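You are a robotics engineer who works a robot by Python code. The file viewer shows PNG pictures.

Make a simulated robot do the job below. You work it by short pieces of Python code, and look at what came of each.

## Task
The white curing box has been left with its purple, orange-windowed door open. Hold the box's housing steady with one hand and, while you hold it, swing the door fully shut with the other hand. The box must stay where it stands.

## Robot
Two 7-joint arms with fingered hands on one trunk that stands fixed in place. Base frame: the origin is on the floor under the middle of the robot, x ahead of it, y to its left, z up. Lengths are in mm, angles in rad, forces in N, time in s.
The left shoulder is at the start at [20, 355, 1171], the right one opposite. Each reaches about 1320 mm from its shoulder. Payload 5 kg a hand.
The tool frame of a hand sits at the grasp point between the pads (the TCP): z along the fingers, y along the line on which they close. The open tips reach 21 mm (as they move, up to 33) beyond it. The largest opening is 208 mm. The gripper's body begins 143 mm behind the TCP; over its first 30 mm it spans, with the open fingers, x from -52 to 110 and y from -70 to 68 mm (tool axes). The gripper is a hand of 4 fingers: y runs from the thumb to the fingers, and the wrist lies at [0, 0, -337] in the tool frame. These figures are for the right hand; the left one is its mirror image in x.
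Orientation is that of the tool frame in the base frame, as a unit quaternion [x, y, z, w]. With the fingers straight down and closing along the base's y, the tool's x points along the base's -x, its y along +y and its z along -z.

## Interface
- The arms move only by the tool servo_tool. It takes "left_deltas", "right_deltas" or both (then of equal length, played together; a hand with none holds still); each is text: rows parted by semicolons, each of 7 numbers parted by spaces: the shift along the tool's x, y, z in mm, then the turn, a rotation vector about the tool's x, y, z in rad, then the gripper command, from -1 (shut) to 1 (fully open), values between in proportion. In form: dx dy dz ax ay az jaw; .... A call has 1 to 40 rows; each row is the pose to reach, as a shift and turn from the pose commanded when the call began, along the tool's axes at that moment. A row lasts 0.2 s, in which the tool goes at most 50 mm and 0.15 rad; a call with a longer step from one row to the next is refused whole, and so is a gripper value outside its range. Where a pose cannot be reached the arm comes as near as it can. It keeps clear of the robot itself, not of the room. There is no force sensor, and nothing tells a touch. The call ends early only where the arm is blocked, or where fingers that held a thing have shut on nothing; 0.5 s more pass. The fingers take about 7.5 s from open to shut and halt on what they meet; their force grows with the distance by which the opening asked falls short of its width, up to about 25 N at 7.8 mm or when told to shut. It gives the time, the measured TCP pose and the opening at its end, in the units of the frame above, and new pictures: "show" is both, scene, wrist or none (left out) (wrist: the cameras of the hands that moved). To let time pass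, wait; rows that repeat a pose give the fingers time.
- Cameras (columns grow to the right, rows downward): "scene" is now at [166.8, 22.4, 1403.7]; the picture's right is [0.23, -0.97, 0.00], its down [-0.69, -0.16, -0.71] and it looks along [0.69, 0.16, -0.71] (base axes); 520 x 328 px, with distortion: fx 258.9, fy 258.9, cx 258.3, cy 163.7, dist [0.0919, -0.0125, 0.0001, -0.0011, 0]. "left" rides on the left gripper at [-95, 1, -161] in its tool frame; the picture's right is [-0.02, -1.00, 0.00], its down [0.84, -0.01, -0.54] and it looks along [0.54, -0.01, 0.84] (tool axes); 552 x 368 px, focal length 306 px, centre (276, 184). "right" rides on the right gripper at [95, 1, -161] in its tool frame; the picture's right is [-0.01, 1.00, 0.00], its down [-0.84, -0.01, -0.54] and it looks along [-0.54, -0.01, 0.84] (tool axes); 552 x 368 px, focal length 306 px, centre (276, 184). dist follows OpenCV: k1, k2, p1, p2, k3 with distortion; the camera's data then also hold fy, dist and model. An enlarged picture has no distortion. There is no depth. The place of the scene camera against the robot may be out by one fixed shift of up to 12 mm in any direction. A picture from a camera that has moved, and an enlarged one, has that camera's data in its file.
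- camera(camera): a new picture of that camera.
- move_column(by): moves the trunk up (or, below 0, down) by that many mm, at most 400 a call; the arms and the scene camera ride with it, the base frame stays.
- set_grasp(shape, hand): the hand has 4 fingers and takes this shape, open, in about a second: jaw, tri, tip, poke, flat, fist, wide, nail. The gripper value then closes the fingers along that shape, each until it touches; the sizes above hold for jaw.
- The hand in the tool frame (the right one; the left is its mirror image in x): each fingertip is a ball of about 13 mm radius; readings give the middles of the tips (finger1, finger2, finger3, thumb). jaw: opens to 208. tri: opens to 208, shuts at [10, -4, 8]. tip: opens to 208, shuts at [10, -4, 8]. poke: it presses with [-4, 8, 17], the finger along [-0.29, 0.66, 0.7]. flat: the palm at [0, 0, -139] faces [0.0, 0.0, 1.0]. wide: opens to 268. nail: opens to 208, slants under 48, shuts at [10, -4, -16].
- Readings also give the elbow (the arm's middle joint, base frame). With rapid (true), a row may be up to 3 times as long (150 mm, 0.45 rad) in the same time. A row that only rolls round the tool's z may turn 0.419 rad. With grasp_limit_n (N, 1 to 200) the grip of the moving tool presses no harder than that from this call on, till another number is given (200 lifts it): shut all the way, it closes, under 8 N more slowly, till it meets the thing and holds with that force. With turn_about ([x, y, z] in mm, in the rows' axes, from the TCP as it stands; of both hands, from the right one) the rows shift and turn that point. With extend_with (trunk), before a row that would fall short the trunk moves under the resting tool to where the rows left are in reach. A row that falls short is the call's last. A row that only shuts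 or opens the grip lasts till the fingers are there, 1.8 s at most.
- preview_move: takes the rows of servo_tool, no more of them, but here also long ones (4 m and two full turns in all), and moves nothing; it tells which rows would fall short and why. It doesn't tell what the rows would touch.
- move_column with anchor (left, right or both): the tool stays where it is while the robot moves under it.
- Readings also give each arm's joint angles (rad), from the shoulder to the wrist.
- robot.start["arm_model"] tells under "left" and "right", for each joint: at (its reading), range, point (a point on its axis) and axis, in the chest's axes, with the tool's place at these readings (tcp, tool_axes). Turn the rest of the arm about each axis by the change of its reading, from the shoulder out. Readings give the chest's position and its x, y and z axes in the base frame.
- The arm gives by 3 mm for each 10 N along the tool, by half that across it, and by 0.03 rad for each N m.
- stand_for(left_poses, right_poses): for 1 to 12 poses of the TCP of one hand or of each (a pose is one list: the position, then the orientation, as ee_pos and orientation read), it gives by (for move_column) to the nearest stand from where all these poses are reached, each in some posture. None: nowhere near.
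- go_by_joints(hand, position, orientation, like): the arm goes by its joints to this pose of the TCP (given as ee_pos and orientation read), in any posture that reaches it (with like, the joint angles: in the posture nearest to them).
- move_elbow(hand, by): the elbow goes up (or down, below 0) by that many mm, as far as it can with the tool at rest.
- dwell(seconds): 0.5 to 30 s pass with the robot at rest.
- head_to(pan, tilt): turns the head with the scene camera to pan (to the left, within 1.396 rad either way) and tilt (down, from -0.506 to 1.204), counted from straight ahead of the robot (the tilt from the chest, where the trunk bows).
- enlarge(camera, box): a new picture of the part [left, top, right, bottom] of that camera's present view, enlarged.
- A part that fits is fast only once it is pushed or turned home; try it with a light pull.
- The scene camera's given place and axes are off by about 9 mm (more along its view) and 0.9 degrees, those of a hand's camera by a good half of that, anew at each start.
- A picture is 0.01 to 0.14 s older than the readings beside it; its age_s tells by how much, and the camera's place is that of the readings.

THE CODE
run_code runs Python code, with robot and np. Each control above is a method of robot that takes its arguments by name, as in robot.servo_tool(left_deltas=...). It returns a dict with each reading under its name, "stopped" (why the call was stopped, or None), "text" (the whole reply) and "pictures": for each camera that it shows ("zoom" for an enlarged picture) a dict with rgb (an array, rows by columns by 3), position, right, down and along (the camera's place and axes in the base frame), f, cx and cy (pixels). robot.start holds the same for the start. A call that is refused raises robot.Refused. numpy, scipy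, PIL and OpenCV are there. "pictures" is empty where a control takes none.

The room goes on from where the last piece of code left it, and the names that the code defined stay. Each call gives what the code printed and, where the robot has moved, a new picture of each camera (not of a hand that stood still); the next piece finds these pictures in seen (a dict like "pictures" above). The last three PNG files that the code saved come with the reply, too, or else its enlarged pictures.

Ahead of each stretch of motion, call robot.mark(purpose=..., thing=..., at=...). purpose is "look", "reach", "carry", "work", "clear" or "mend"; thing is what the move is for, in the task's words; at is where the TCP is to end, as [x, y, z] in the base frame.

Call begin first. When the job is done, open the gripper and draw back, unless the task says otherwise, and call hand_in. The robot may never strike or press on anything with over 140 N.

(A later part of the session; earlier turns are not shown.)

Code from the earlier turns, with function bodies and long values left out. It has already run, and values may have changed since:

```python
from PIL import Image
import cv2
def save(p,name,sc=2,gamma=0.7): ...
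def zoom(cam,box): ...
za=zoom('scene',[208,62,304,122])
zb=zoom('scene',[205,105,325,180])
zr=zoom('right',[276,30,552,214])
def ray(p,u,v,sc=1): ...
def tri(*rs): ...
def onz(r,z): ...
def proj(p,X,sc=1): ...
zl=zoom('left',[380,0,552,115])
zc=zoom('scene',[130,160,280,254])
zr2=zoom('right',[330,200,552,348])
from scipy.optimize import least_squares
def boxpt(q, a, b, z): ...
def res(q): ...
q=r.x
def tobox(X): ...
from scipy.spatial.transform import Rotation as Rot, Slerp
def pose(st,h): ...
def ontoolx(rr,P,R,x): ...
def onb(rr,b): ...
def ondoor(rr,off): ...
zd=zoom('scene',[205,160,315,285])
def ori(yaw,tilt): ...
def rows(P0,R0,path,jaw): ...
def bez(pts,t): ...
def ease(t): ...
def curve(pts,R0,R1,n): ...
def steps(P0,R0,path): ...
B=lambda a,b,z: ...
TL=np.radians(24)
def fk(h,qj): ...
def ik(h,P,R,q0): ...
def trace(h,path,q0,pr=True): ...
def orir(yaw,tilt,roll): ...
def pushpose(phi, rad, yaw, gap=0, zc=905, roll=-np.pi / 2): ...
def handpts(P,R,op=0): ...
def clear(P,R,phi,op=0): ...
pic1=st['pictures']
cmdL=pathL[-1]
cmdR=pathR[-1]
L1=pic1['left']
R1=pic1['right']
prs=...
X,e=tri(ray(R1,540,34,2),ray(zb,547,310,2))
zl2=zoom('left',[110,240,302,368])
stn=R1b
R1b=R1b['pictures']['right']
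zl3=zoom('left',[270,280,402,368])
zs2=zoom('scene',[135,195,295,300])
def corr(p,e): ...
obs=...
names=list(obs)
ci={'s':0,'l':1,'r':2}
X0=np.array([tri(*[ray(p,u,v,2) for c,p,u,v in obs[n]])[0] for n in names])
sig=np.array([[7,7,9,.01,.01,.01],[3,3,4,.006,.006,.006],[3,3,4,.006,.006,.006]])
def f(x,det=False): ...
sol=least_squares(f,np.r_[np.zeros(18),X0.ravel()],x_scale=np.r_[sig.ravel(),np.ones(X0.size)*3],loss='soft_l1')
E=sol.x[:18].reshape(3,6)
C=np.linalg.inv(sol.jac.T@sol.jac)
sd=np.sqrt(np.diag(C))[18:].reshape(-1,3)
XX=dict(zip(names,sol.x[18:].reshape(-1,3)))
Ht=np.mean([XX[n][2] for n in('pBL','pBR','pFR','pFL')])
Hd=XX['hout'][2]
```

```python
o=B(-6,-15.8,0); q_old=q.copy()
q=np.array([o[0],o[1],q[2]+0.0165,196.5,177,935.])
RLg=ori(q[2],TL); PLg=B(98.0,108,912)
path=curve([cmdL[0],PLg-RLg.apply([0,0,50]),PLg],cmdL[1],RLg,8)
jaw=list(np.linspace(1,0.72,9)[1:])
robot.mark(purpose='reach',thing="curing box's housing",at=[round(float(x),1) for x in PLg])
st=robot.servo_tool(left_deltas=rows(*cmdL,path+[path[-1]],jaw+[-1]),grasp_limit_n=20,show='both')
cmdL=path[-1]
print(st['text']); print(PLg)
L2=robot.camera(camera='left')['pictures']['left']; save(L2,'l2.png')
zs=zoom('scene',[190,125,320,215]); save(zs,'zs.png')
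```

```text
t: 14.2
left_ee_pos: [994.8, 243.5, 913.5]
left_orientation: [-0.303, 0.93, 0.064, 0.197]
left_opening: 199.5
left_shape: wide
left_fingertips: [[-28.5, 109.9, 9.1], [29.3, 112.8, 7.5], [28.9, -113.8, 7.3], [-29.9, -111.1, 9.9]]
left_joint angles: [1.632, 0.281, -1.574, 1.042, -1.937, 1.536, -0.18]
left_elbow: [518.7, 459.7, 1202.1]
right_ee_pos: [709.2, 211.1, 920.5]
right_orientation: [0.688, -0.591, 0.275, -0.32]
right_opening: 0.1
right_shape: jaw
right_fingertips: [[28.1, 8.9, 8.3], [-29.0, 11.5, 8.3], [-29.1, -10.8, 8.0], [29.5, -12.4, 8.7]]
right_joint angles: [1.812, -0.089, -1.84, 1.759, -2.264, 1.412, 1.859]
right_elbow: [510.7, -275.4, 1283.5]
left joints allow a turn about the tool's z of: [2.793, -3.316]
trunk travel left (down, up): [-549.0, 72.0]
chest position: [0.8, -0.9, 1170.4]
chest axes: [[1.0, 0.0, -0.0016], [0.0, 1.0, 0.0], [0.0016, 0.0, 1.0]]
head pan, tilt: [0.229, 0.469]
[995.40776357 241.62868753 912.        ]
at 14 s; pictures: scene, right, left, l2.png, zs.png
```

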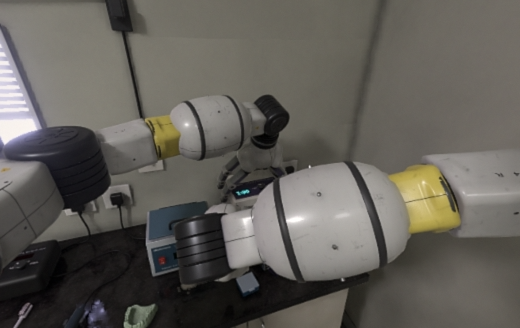

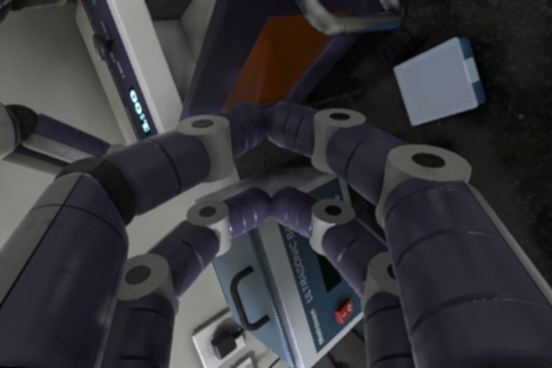

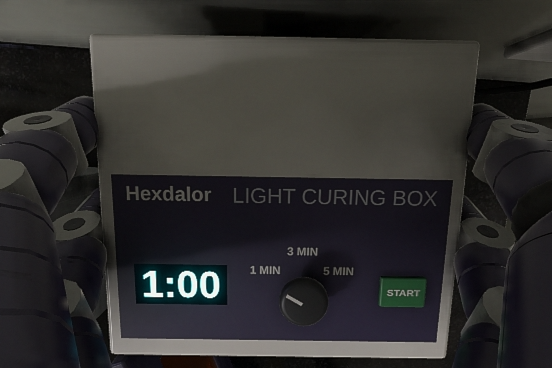

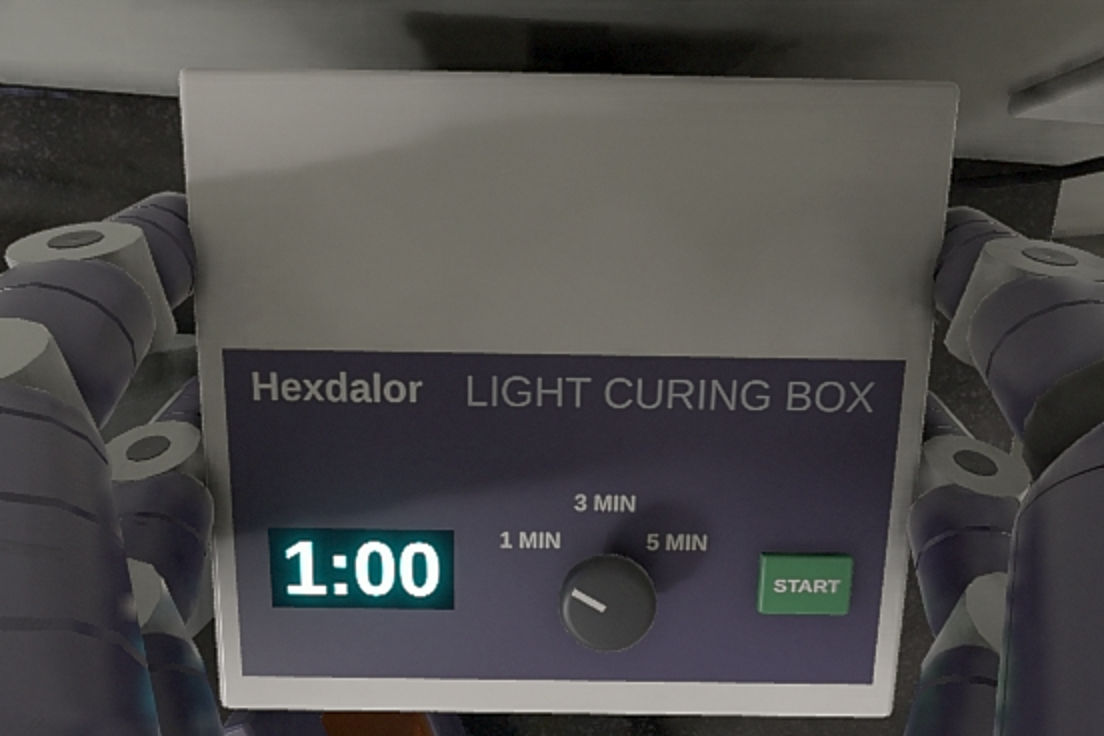

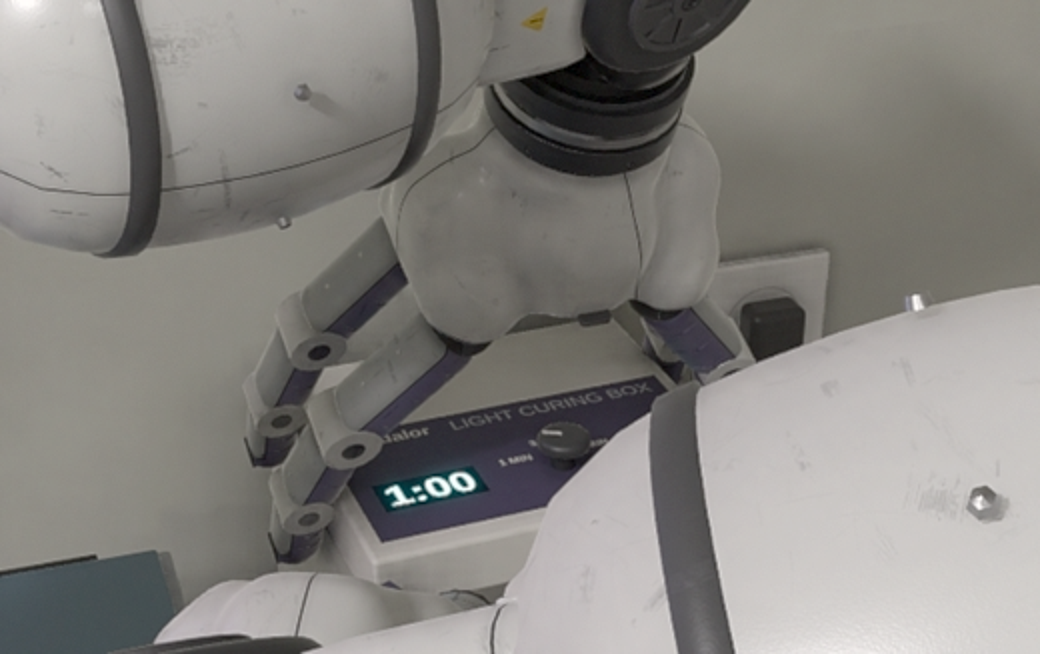

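```python
L2c=corr(L2,E[1]); L1c=corr(L1,E[1])
p2=dict(BL=(179,68),BR=(960,83),FR=(892,718),FL=(221,710),pBL=(222,349),pBR=(906,360),pFR=(873,684),pFL=(241,676))
for n,uv in p2.items():
    X,e=tri(ray(L2c,*uv,2),ray(corr(za,E[0]),*prs[n][1],2))
    print(n,tobox(onz(ray(L2c,*uv,2),935)),tobox(onz(ray(L1c,*prs[n][0],2),935)),tobox(X),e)
Pm,Rm=pose(st,'left'); print([tobox(Pm+Rm.apply(t)) for t in st['left_fingertips']])
TIPS=np.array(st['right_fingertips'])
hin=np.array([-0.5,-9.5]); OFF=4.2; phi0=np.radians(69.8)
def pp(t,extra=0):
    return pushpose(phi0*(1-t),113+20*t,0.17+(q[2]-0.17)*t,gap=OFF+extra,zc=910)
c0=pp(0); print(tobox(cmdR[0]),tobox(c0[0]),tobox(pp(1)[0]))
sl=Slerp([0,1],Rot.concatenate([cmdR[1],c0[1]]))
tang=pp(0.05)[0]-c0[0]; tang/=np.linalg.norm(tang)
appr=[(bez([cmdR[0],c0[0]-tang*20,c0[0]],t),sl(t)) for t in (0.1,0.3,0.55,0.8,1.0)]
w=np.r_[np.ones(12),np.linspace(0.9,0.15,8)]; tt=np.cumsum(w)/w.sum()
pathP=appr+[pp(t) for t in tt]
print(steps(*cmdR,pathP))
print([tobox(p[0]).tolist() for p in pathP])
print(robot.preview_move(right_deltas=rows(*cmdR,pathP+[pp(1,-6)],-1))['text'])
```

```text
BL [  2.6 177.3 935. ] [  1.4 176.6 935. ] [-1.000e-01  1.789e+02  9.321e+02] [1.1, 1.1]
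BR [195.6 177.2 935. ] [196.1 176.6 935. ] [196.4 177.4 934. ] [0.2, 0.2]
FR [196.1   2.5 935. ] [1.965e+02 4.000e-01 9.350e+02] [197.5   1.2 933.4] [0.2, 0.2]
FL [  1.5   2.7 935. ] [4.00e-01 4.00e-01 9.35e+02] [-6.000e-01  2.000e-01  9.317e+02] [0.3, 0.3]
pBL [  8.6 107.8 935. ] [  7.5 106.5 935. ] [  7.6 107.9 934.1] [0.5, 0.5]
pBR [189.4 107.7 935. ] [189.1 106.5 935. ] [190.1 107.6 934.1] [0.2, 0.2]
pFR [189.6  13.3 935. ] [189.7  11.9 935. ] [190.   12.9 934.6] [0.2, 0.2]
pFL [  7.9  13.5 935. ] [  7.8  12.1 935. ] [  7.6  13.  934.3] [0.0, 0.0]
[array([-13.9, 138.1, 916.7]), array([-16.6,  84.6, 894.7]), array([210. ,  85.4, 895.2]), array([207.1, 140.2, 916.6])]
[ -44.4 -143.5  920. ] [ -10.6 -121.6  906.1] [103.  -41.3 906.1]
(np.float64(11.108105497836565), 0.028223303022749505)
[[-41.5, -139.3, 917.4], [-35.5, -132.2, 912.9], [-27.3, -125.9, 908.9], [-18.3, -122.4, 906.6], [-10.6, -121.6, 906.1], [-1.7, -121.6, 906.1], [7.2, -120.9, 906.1], [16.1, -119.5, 906.1], [24.8, -117.4, 906.1], [33.4, -114.6, 906.1], [41.8, -111.1, 906.1], [49.9, -106.9, 906.1], [57.7, -102.1, 906.1], [65.1, -96.6, 906.1], [72.1, -90.5, 906.1], [78.6, -83.8, 906.1], [84.6, -76.6, 906.1], [89.5, -69.7, 906.1], [93.4, -63.3, 906.1], [96.5, -57.5, 906.1], [98.8, -52.5, 906.1], [100.5, -48.3, 906.1], [101.7, -45.0, 906.1], [102.6, -42.7, 906.1], [103.0, -41.3, 906.1]]
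every row is in reach
right fingertips at the last pose, as now bent (base frame): [[900.0, 131.0, 894.0], [865.0, 177.0, 893.0], [876.0, 185.0, 910.0], [911.0, 139.0, 911.0]]
at 14 s; pictures: scene
```

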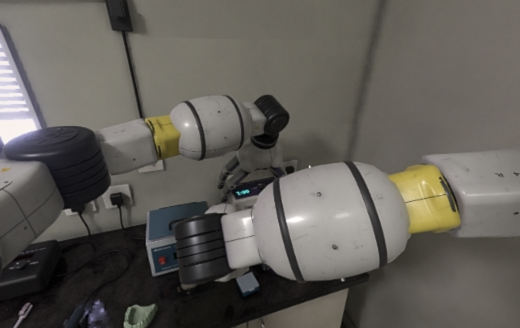

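```python
robot.mark(purpose='work',thing="curing box's door",at=[round(float(x),1) for x in pathP[-1][0]])
st=robot.servo_tool(right_deltas=rows(*cmdR,pathP,-1),show='both')
cmdR=pathP[-1]
print(st['text']); 
Pm,Rm=pose(st,'right'); print(tobox(Pm),[tobox(Pm+Rm.apply(t)) for t in st['right_fingertips']])
zl4=zoom('left',[90,250,300,368]); save(zl4,'zl4.png',gamma=0.5)
zl5=zoom('left',[280,250,490,368]); save(zl5,'zl5.png',gamma=0.5)
R3=robot.camera(camera='right')['pictures']['right']; save(R3,'r3.png',gamma=0.6)
```

```text
t: 19.4
left_ee_pos: [994.8, 243.5, 913.6]
left_orientation: [-0.304, 0.93, 0.065, 0.197]
left_opening: 199.2
left_shape: wide
left_fingertips: [[-28.5, 109.9, 9.1], [28.9, 113.9, 8.4], [29.7, -114.9, 7.2], [-29.9, -111.1, 9.9]]
left_joint angles: [1.632, 0.281, -1.574, 1.042, -1.937, 1.538, -0.18]
left_elbow: [520.6, 460.5, 1198.7]
right_ee_pos: [876.3, 151.5, 906.8]
right_orientation: [0.807, -0.413, 0.19, -0.376]
right_opening: 0.5
right_shape: jaw
right_fingertips: [[28.1, 8.9, 8.3], [-29.0, 11.5, 8.3], [-29.1, -10.8, 8.0], [29.5, -12.4, 8.7]]
right_joint angles: [1.792, 0.204, -1.95, 1.588, -2.201, 0.686, 1.206]
right_elbow: [517.5, -422.8, 1271.3]
right joints allow a turn about the tool's z of: [2.793, -5.236]
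trunk travel left (down, up): [-549.0, 72.0]
chest position: [1.0, -1.2, 1170.8]
chest axes: [[1.0, 0.0, -0.0017], [0.0, 1.0, 0.0004], [0.0017, -0.0004, 1.0]]
head pan, tilt: [0.229, 0.469]
[101.1 -41.3 906.8] [array([129.1, -40.7, 894.5]), array([ 72. , -42.4, 892.8]), array([ 72. , -28.2, 910. ]), array([130.6, -26.7, 910.6])]
at 19 s; pictures: scene, right, zl4.png, zl5.png, r3.png
```

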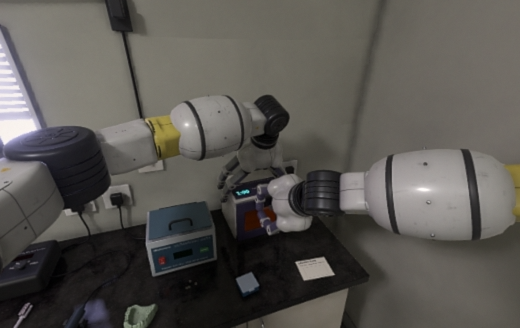

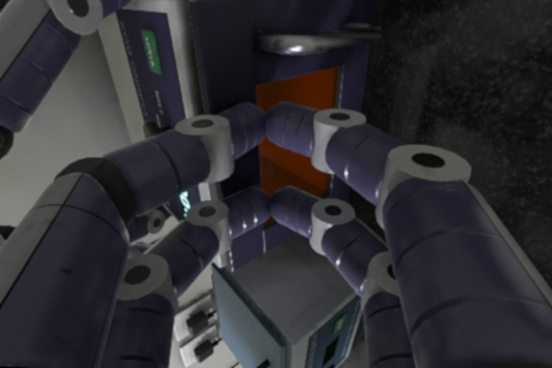

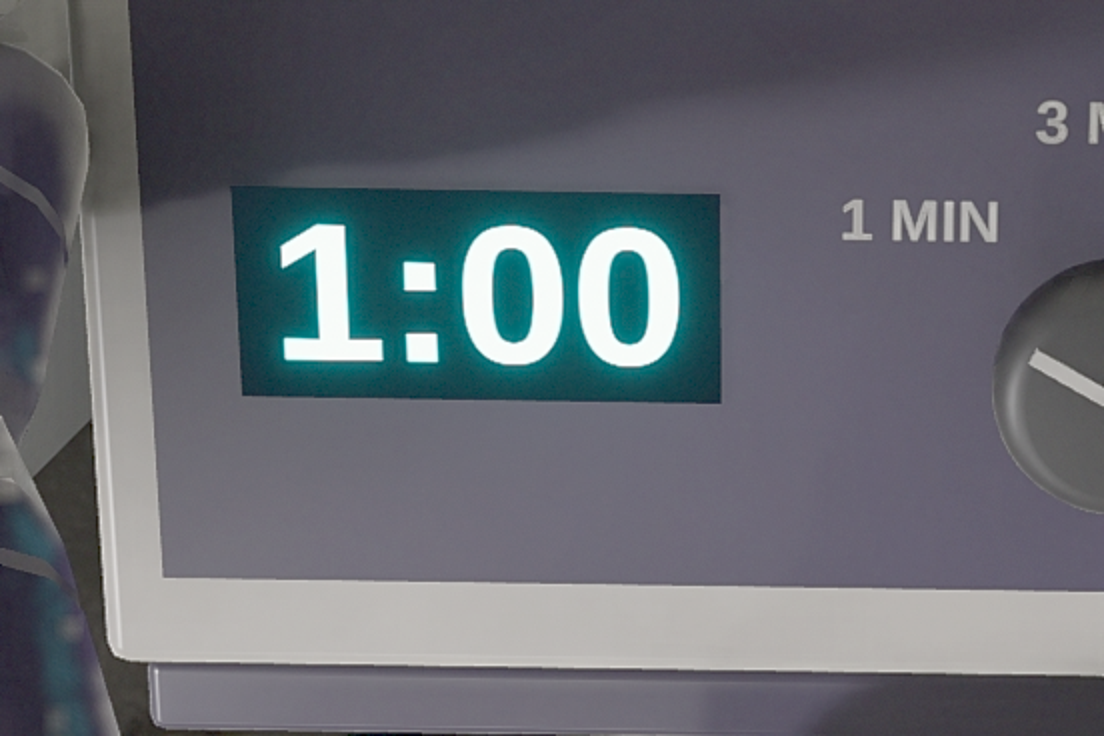

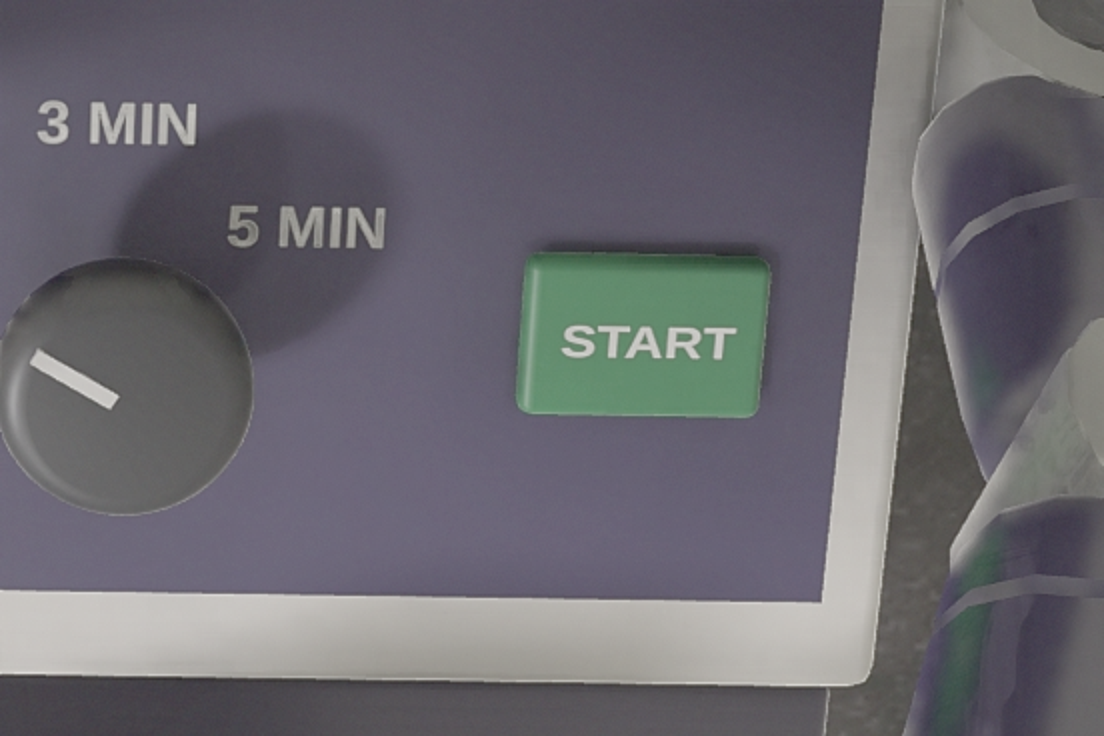

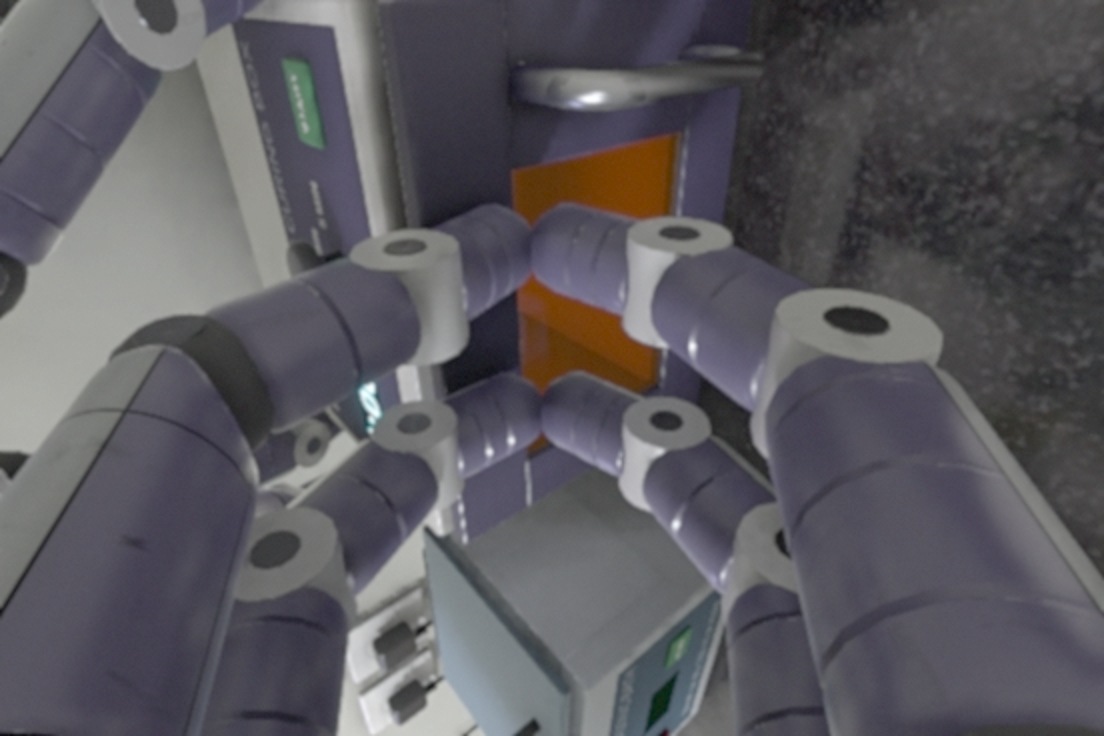

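```python
zz=[zoom('left',[x,308,x+90,368]) for x in (105,190,275,365)]
im=np.hstack([p['rgb'][220:] for p in zz]); im=((im/255.)**0.45*255).astype(np.uint8)
Image.fromarray(im).resize((im.shape[1]//2+200,im.shape[0]*4),Image.BICUBIC).save('edge.png')
zr4=zoom('right',[130,0,310,120]); save(zr4,'zr4.png',gamma=0.5)
zs=zoom('scene',[215,175,315,245]); save(zs,'zs.png')
```

```text
at 19 s; pictures: edge.png, zr4.png, zs.png
```

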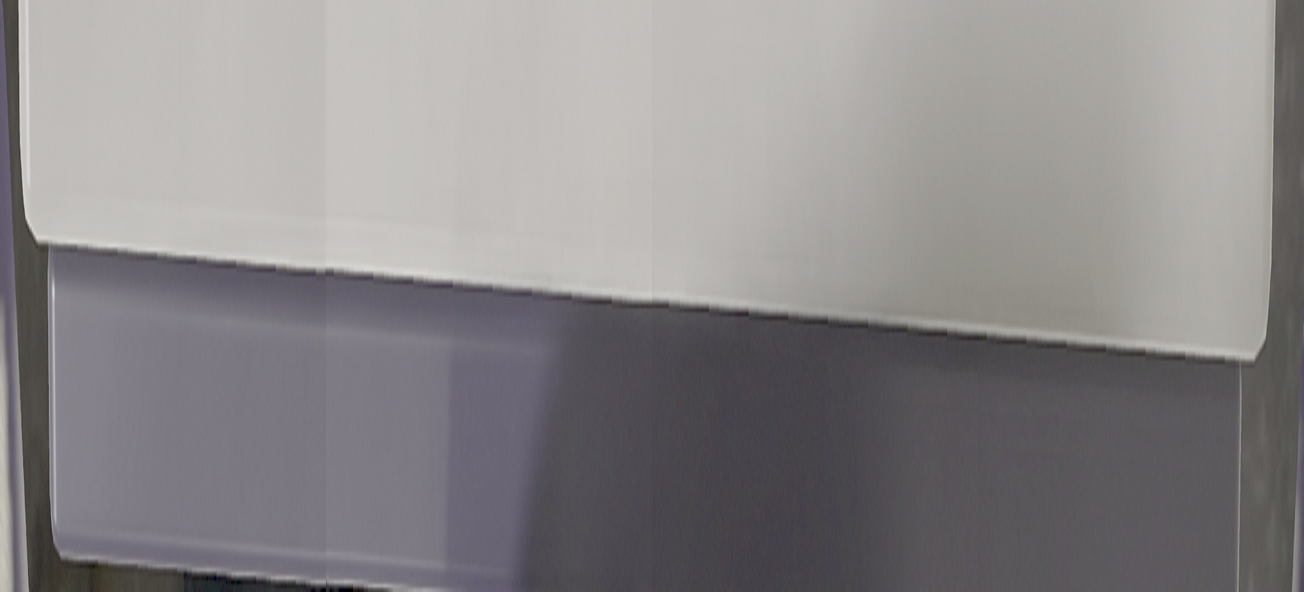

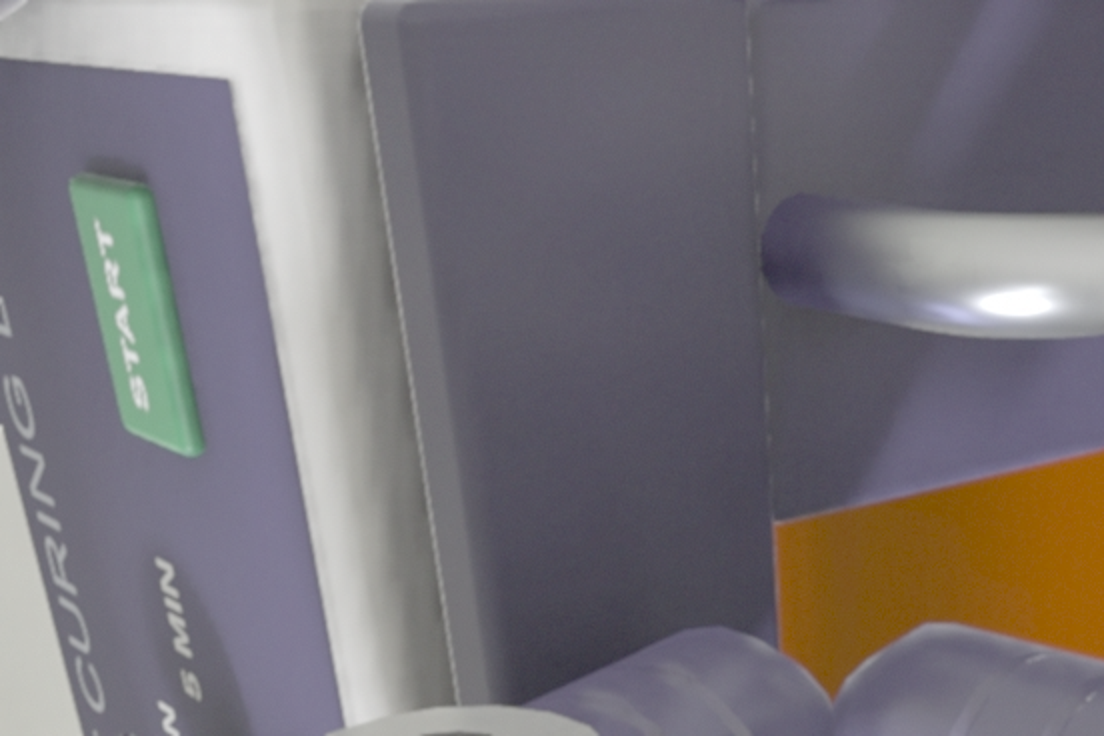

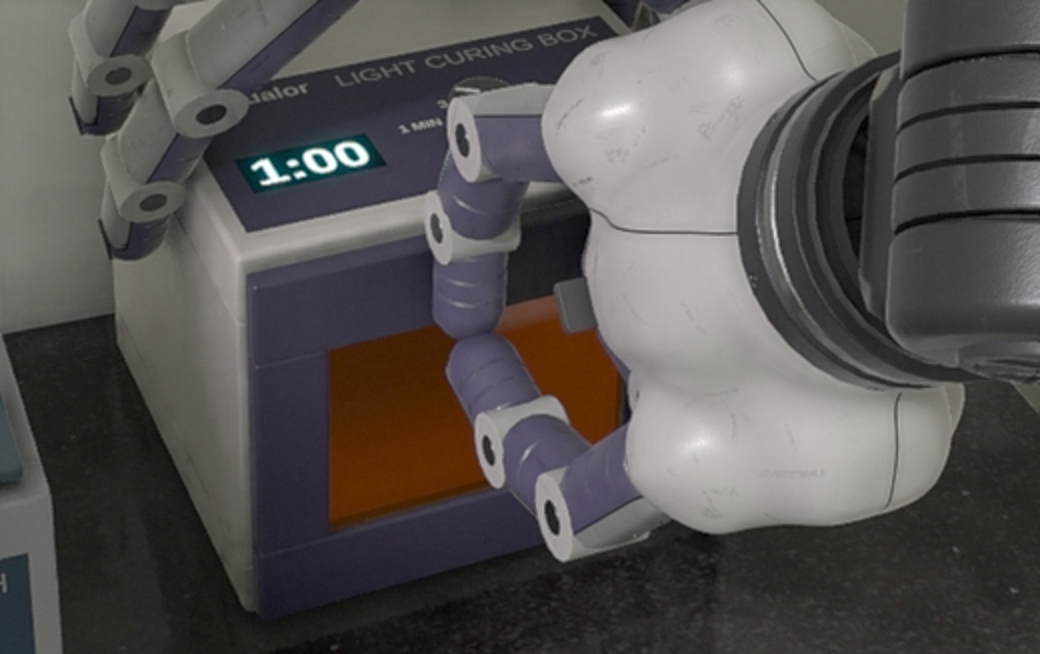

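```python
def edges():
    p=zoom('left',[105,308,195,368]); g=cv2.GaussianBlur(p['rgb'].astype(np.float32),(0,0),1.0)
    pc=corr(p,E[1]); A=[];D=[]
    for u in range(120,545,5):
        col=g[:,u-2:u+3].mean(1); d=np.gradient(col[:,2])
        def sub(lo,hi):
            i=lo+np.argmin(d[lo:hi]); a,b,c=d[i-1:i+2]; return i+0.5*(a-c)/(a-2*b+c)
        A.append(tobox_f(onz_f(ray(pc,u,sub(270,300)),934))); D.append(tobox_f(onz_f(ray(pc,u,sub(350,367)),928)))
    A=np.array(A);D=np.array(D)
    return np.degrees(np.polyfit(A[:,0],A[:,1],1)[0]),np.degrees(np.polyfit(D[:,0],D[:,1],1)[0]),A[:,1].mean(),D[:,1].mean()
def onz_f(r,z):
    o,d=r; return o+d*(z-o[2])/d[2]
def tobox_f(X):
    th=q[2]; eb=np.array([np.cos(th),np.sin(th),0]); ea=np.array([np.sin(th),-np.cos(th),0])
    d=np.array(X)-[q[0],q[1],0]; return np.array([d@ea,d@eb,d[2]])
print(edges())
```

```text
(np.float64(-0.12413687561475907), np.float64(-0.15878833658392644), np.float64(2.4222261777786196), np.float64(-10.905932356116358))
at 19 s; pictures: 044_zoom.png
```

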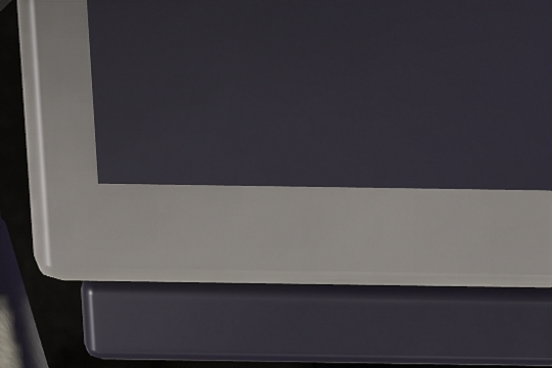

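```python
PRout=B(170,-215,1000)
path=curve([cmdR[0],B(105,-120,925),PRout],cmdR[1],cmdR[1],10)
robot.mark(purpose='clear',thing="curing box's door",at=[round(float(x),1) for x in PRout])
st=robot.servo_tool(right_deltas=rows(*cmdR,path,[-1,-1]+[1]*8),show='none')
cmdR=path[-1]
print(st['text']); print(edges())
zs=zoom('scene',[205,165,315,255]); save(zs,'zs.png')
```

```text
t: 21.9
left_ee_pos: [994.7, 243.6, 913.5]
left_orientation: [-0.304, 0.93, 0.065, 0.196]
left_opening: 199.1
left_shape: wide
left_fingertips: [[-28.5, 109.9, 9.1], [28.9, 113.1, 7.9], [29.7, -114.9, 7.2], [-29.9, -111.1, 9.9]]
left_joint angles: [1.632, 0.279, -1.574, 1.04, -1.937, 1.538, -0.18]
left_elbow: [517.7, 461.9, 1201.4]
right_ee_pos: [776.9, -5.9, 1001.6]
right_orientation: [0.808, -0.412, 0.189, -0.378]
right_opening: 207.2
right_shape: jaw
right_fingertips: [[29.5, 117.6, 7.6], [-29.1, 116.0, 7.8], [-29.5, -116.8, 8.3], [30.2, -117.6, 7.6]]
right_joint angles: [1.986, 0.559, -1.953, 2.023, -2.152, 0.754, 1.206]
right_elbow: [436.4, -598.8, 1336.9]
right joints allow a turn about the tool's z of: [2.967, -5.061]
trunk travel left (down, up): [-549.0, 72.0]
chest position: [0.9, -0.9, 1170.7]
chest axes: [[1.0, 0.0001, -0.0016], [-0.0001, 1.0, 0.0], [0.0016, 0.0, 1.0]]
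head pan, tilt: [0.229, 0.469]
(np.float64(-0.1014810733641954), np.float64(-0.11015824542774409), np.float64(2.388292282304284), np.float64(-10.93643206858852))
at 22 s; pictures: scene, right, zs.png
```

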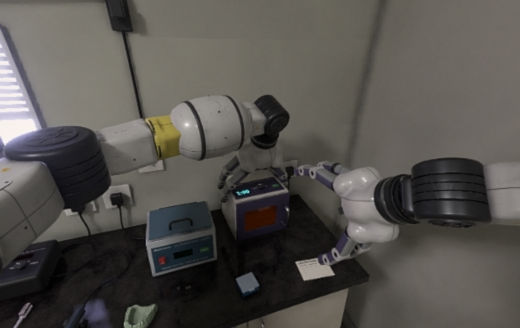

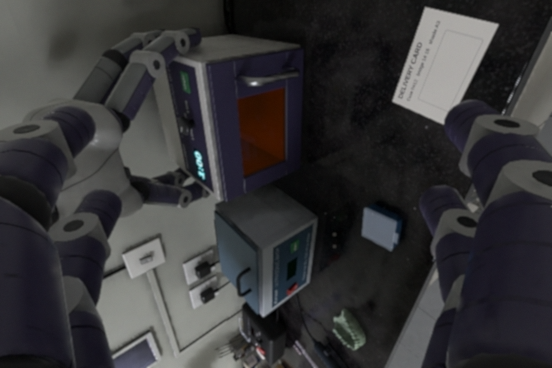

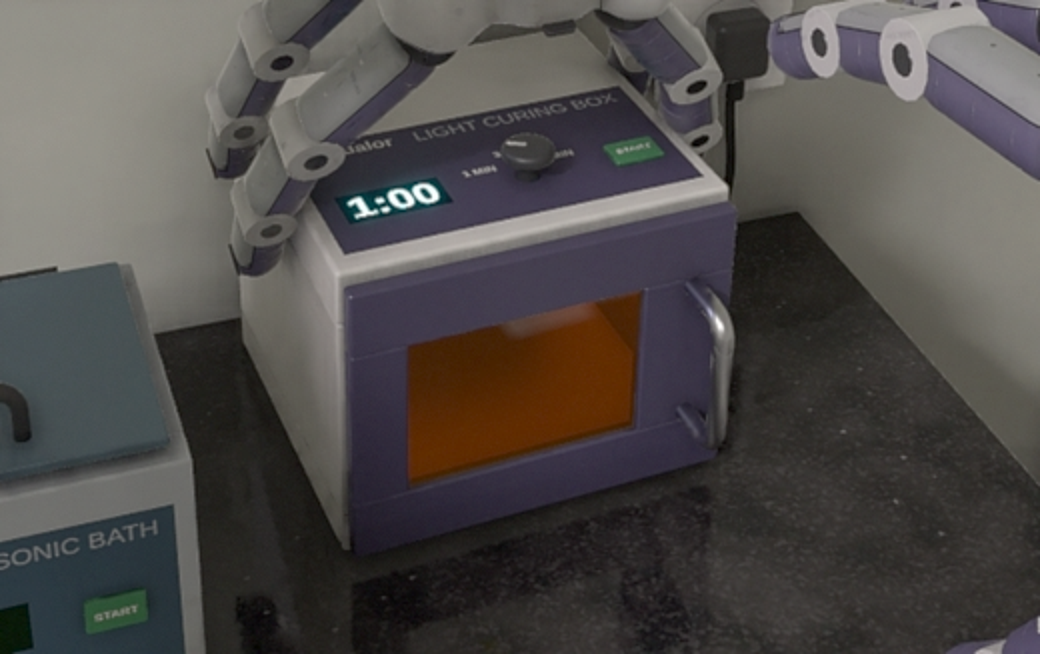

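```python
PLout=B(90,66,1055)
path=curve([cmdL[0],cmdL[0]-cmdL[1].apply([0,0,70]),PLout],cmdL[1],cmdL[1],7)
robot.mark(purpose='clear',thing="curing box's housing",at=[round(float(x),1) for x in PLout])
st=robot.servo_tool(left_deltas=rows(*cmdL,[cmdL]+path,1),show='none')
cmdL=path[-1]
print(st['text'])
L5=robot.camera(camera='left')['pictures']['left']; save(L5,'l5.png',gamma=0.55)
zd2=zoom('scene',[205,160,315,285]); save(zd2,'zd2.png')
zr5=zoom('right',[160,10,320,116]); save(zr5,'zr5.png',gamma=0.55)
```

```text
t: 25.2
left_ee_pos: [957.9, 225.7, 1055.3]
left_orientation: [-0.303, 0.93, 0.063, 0.196]
left_opening: 267.6
left_shape: wide
left_fingertips: [[-29.3, 147.8, -11.5], [29.1, 147.7, -10.4], [29.0, -146.2, -10.7], [-29.1, -147.4, -15.8]]
left_joint angles: [1.775, 0.284, -1.518, 1.101, -1.862, 1.695, -0.173]
left_elbow: [508.0, 462.2, 1274.9]
right_ee_pos: [777.3, -5.8, 1001.3]
right_orientation: [0.807, -0.412, 0.189, -0.378]
right_opening: 207.2
right_shape: jaw
right_fingertips: [[29.5, 117.6, 7.6], [-29.1, 116.0, 7.8], [-29.5, -116.8, 8.3], [29.1, -116.8, 7.9]]
right_joint angles: [1.986, 0.557, -1.953, 2.021, -2.149, 0.756, 1.204]
right_elbow: [436.7, -596.5, 1340.1]
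left joints allow a turn about the tool's z of: [2.793, -3.316]
trunk travel left (down, up): [-549.0, 72.0]
chest position: [1.0, -0.9, 1170.6]
chest axes: [[1.0, 0.0, -0.0018], [0.0, 1.0, 0.0], [0.0018, 0.0, 1.0]]
head pan, tilt: [0.229, 0.469]
at 25 s; pictures: scene, left, l5.png, zd2.png, zr5.png
```

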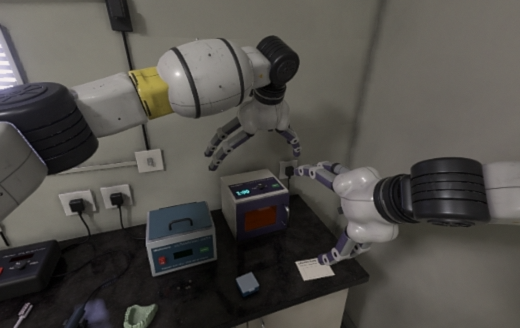

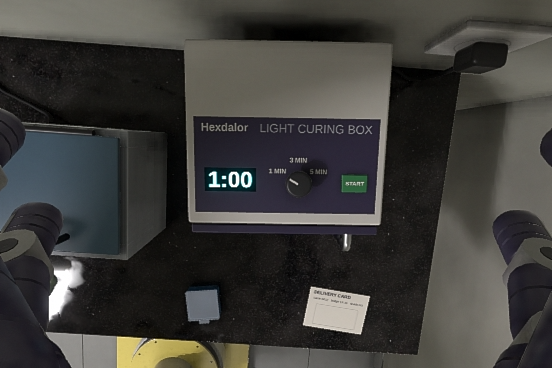

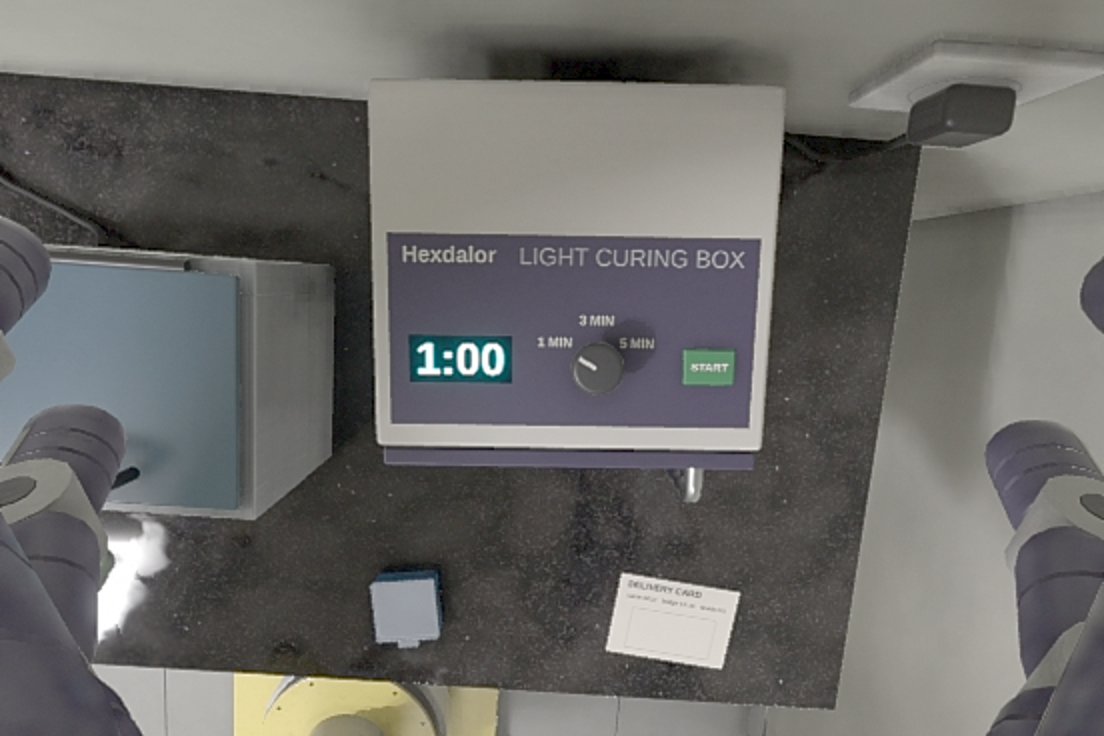

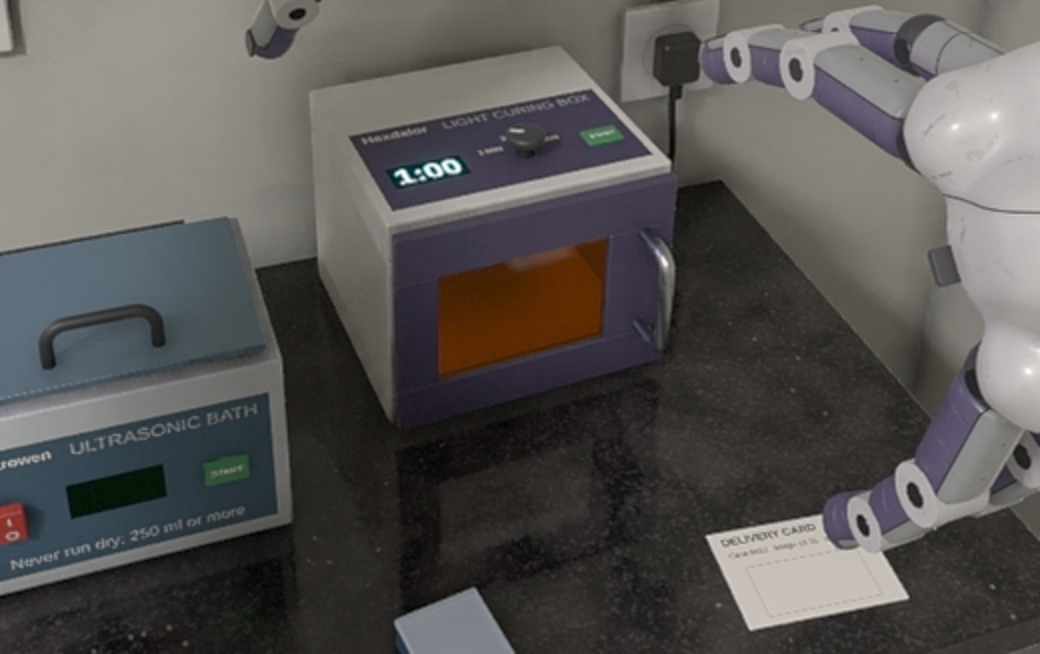

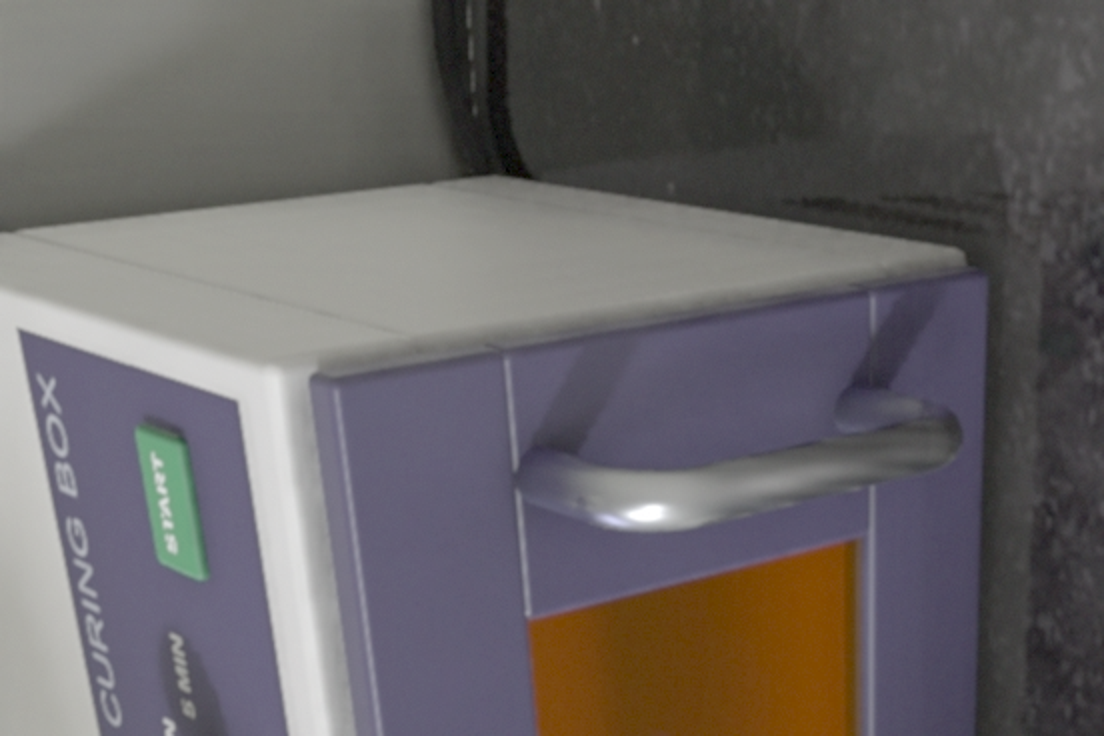

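Request:
hand_in()

```text
Handed in.
```

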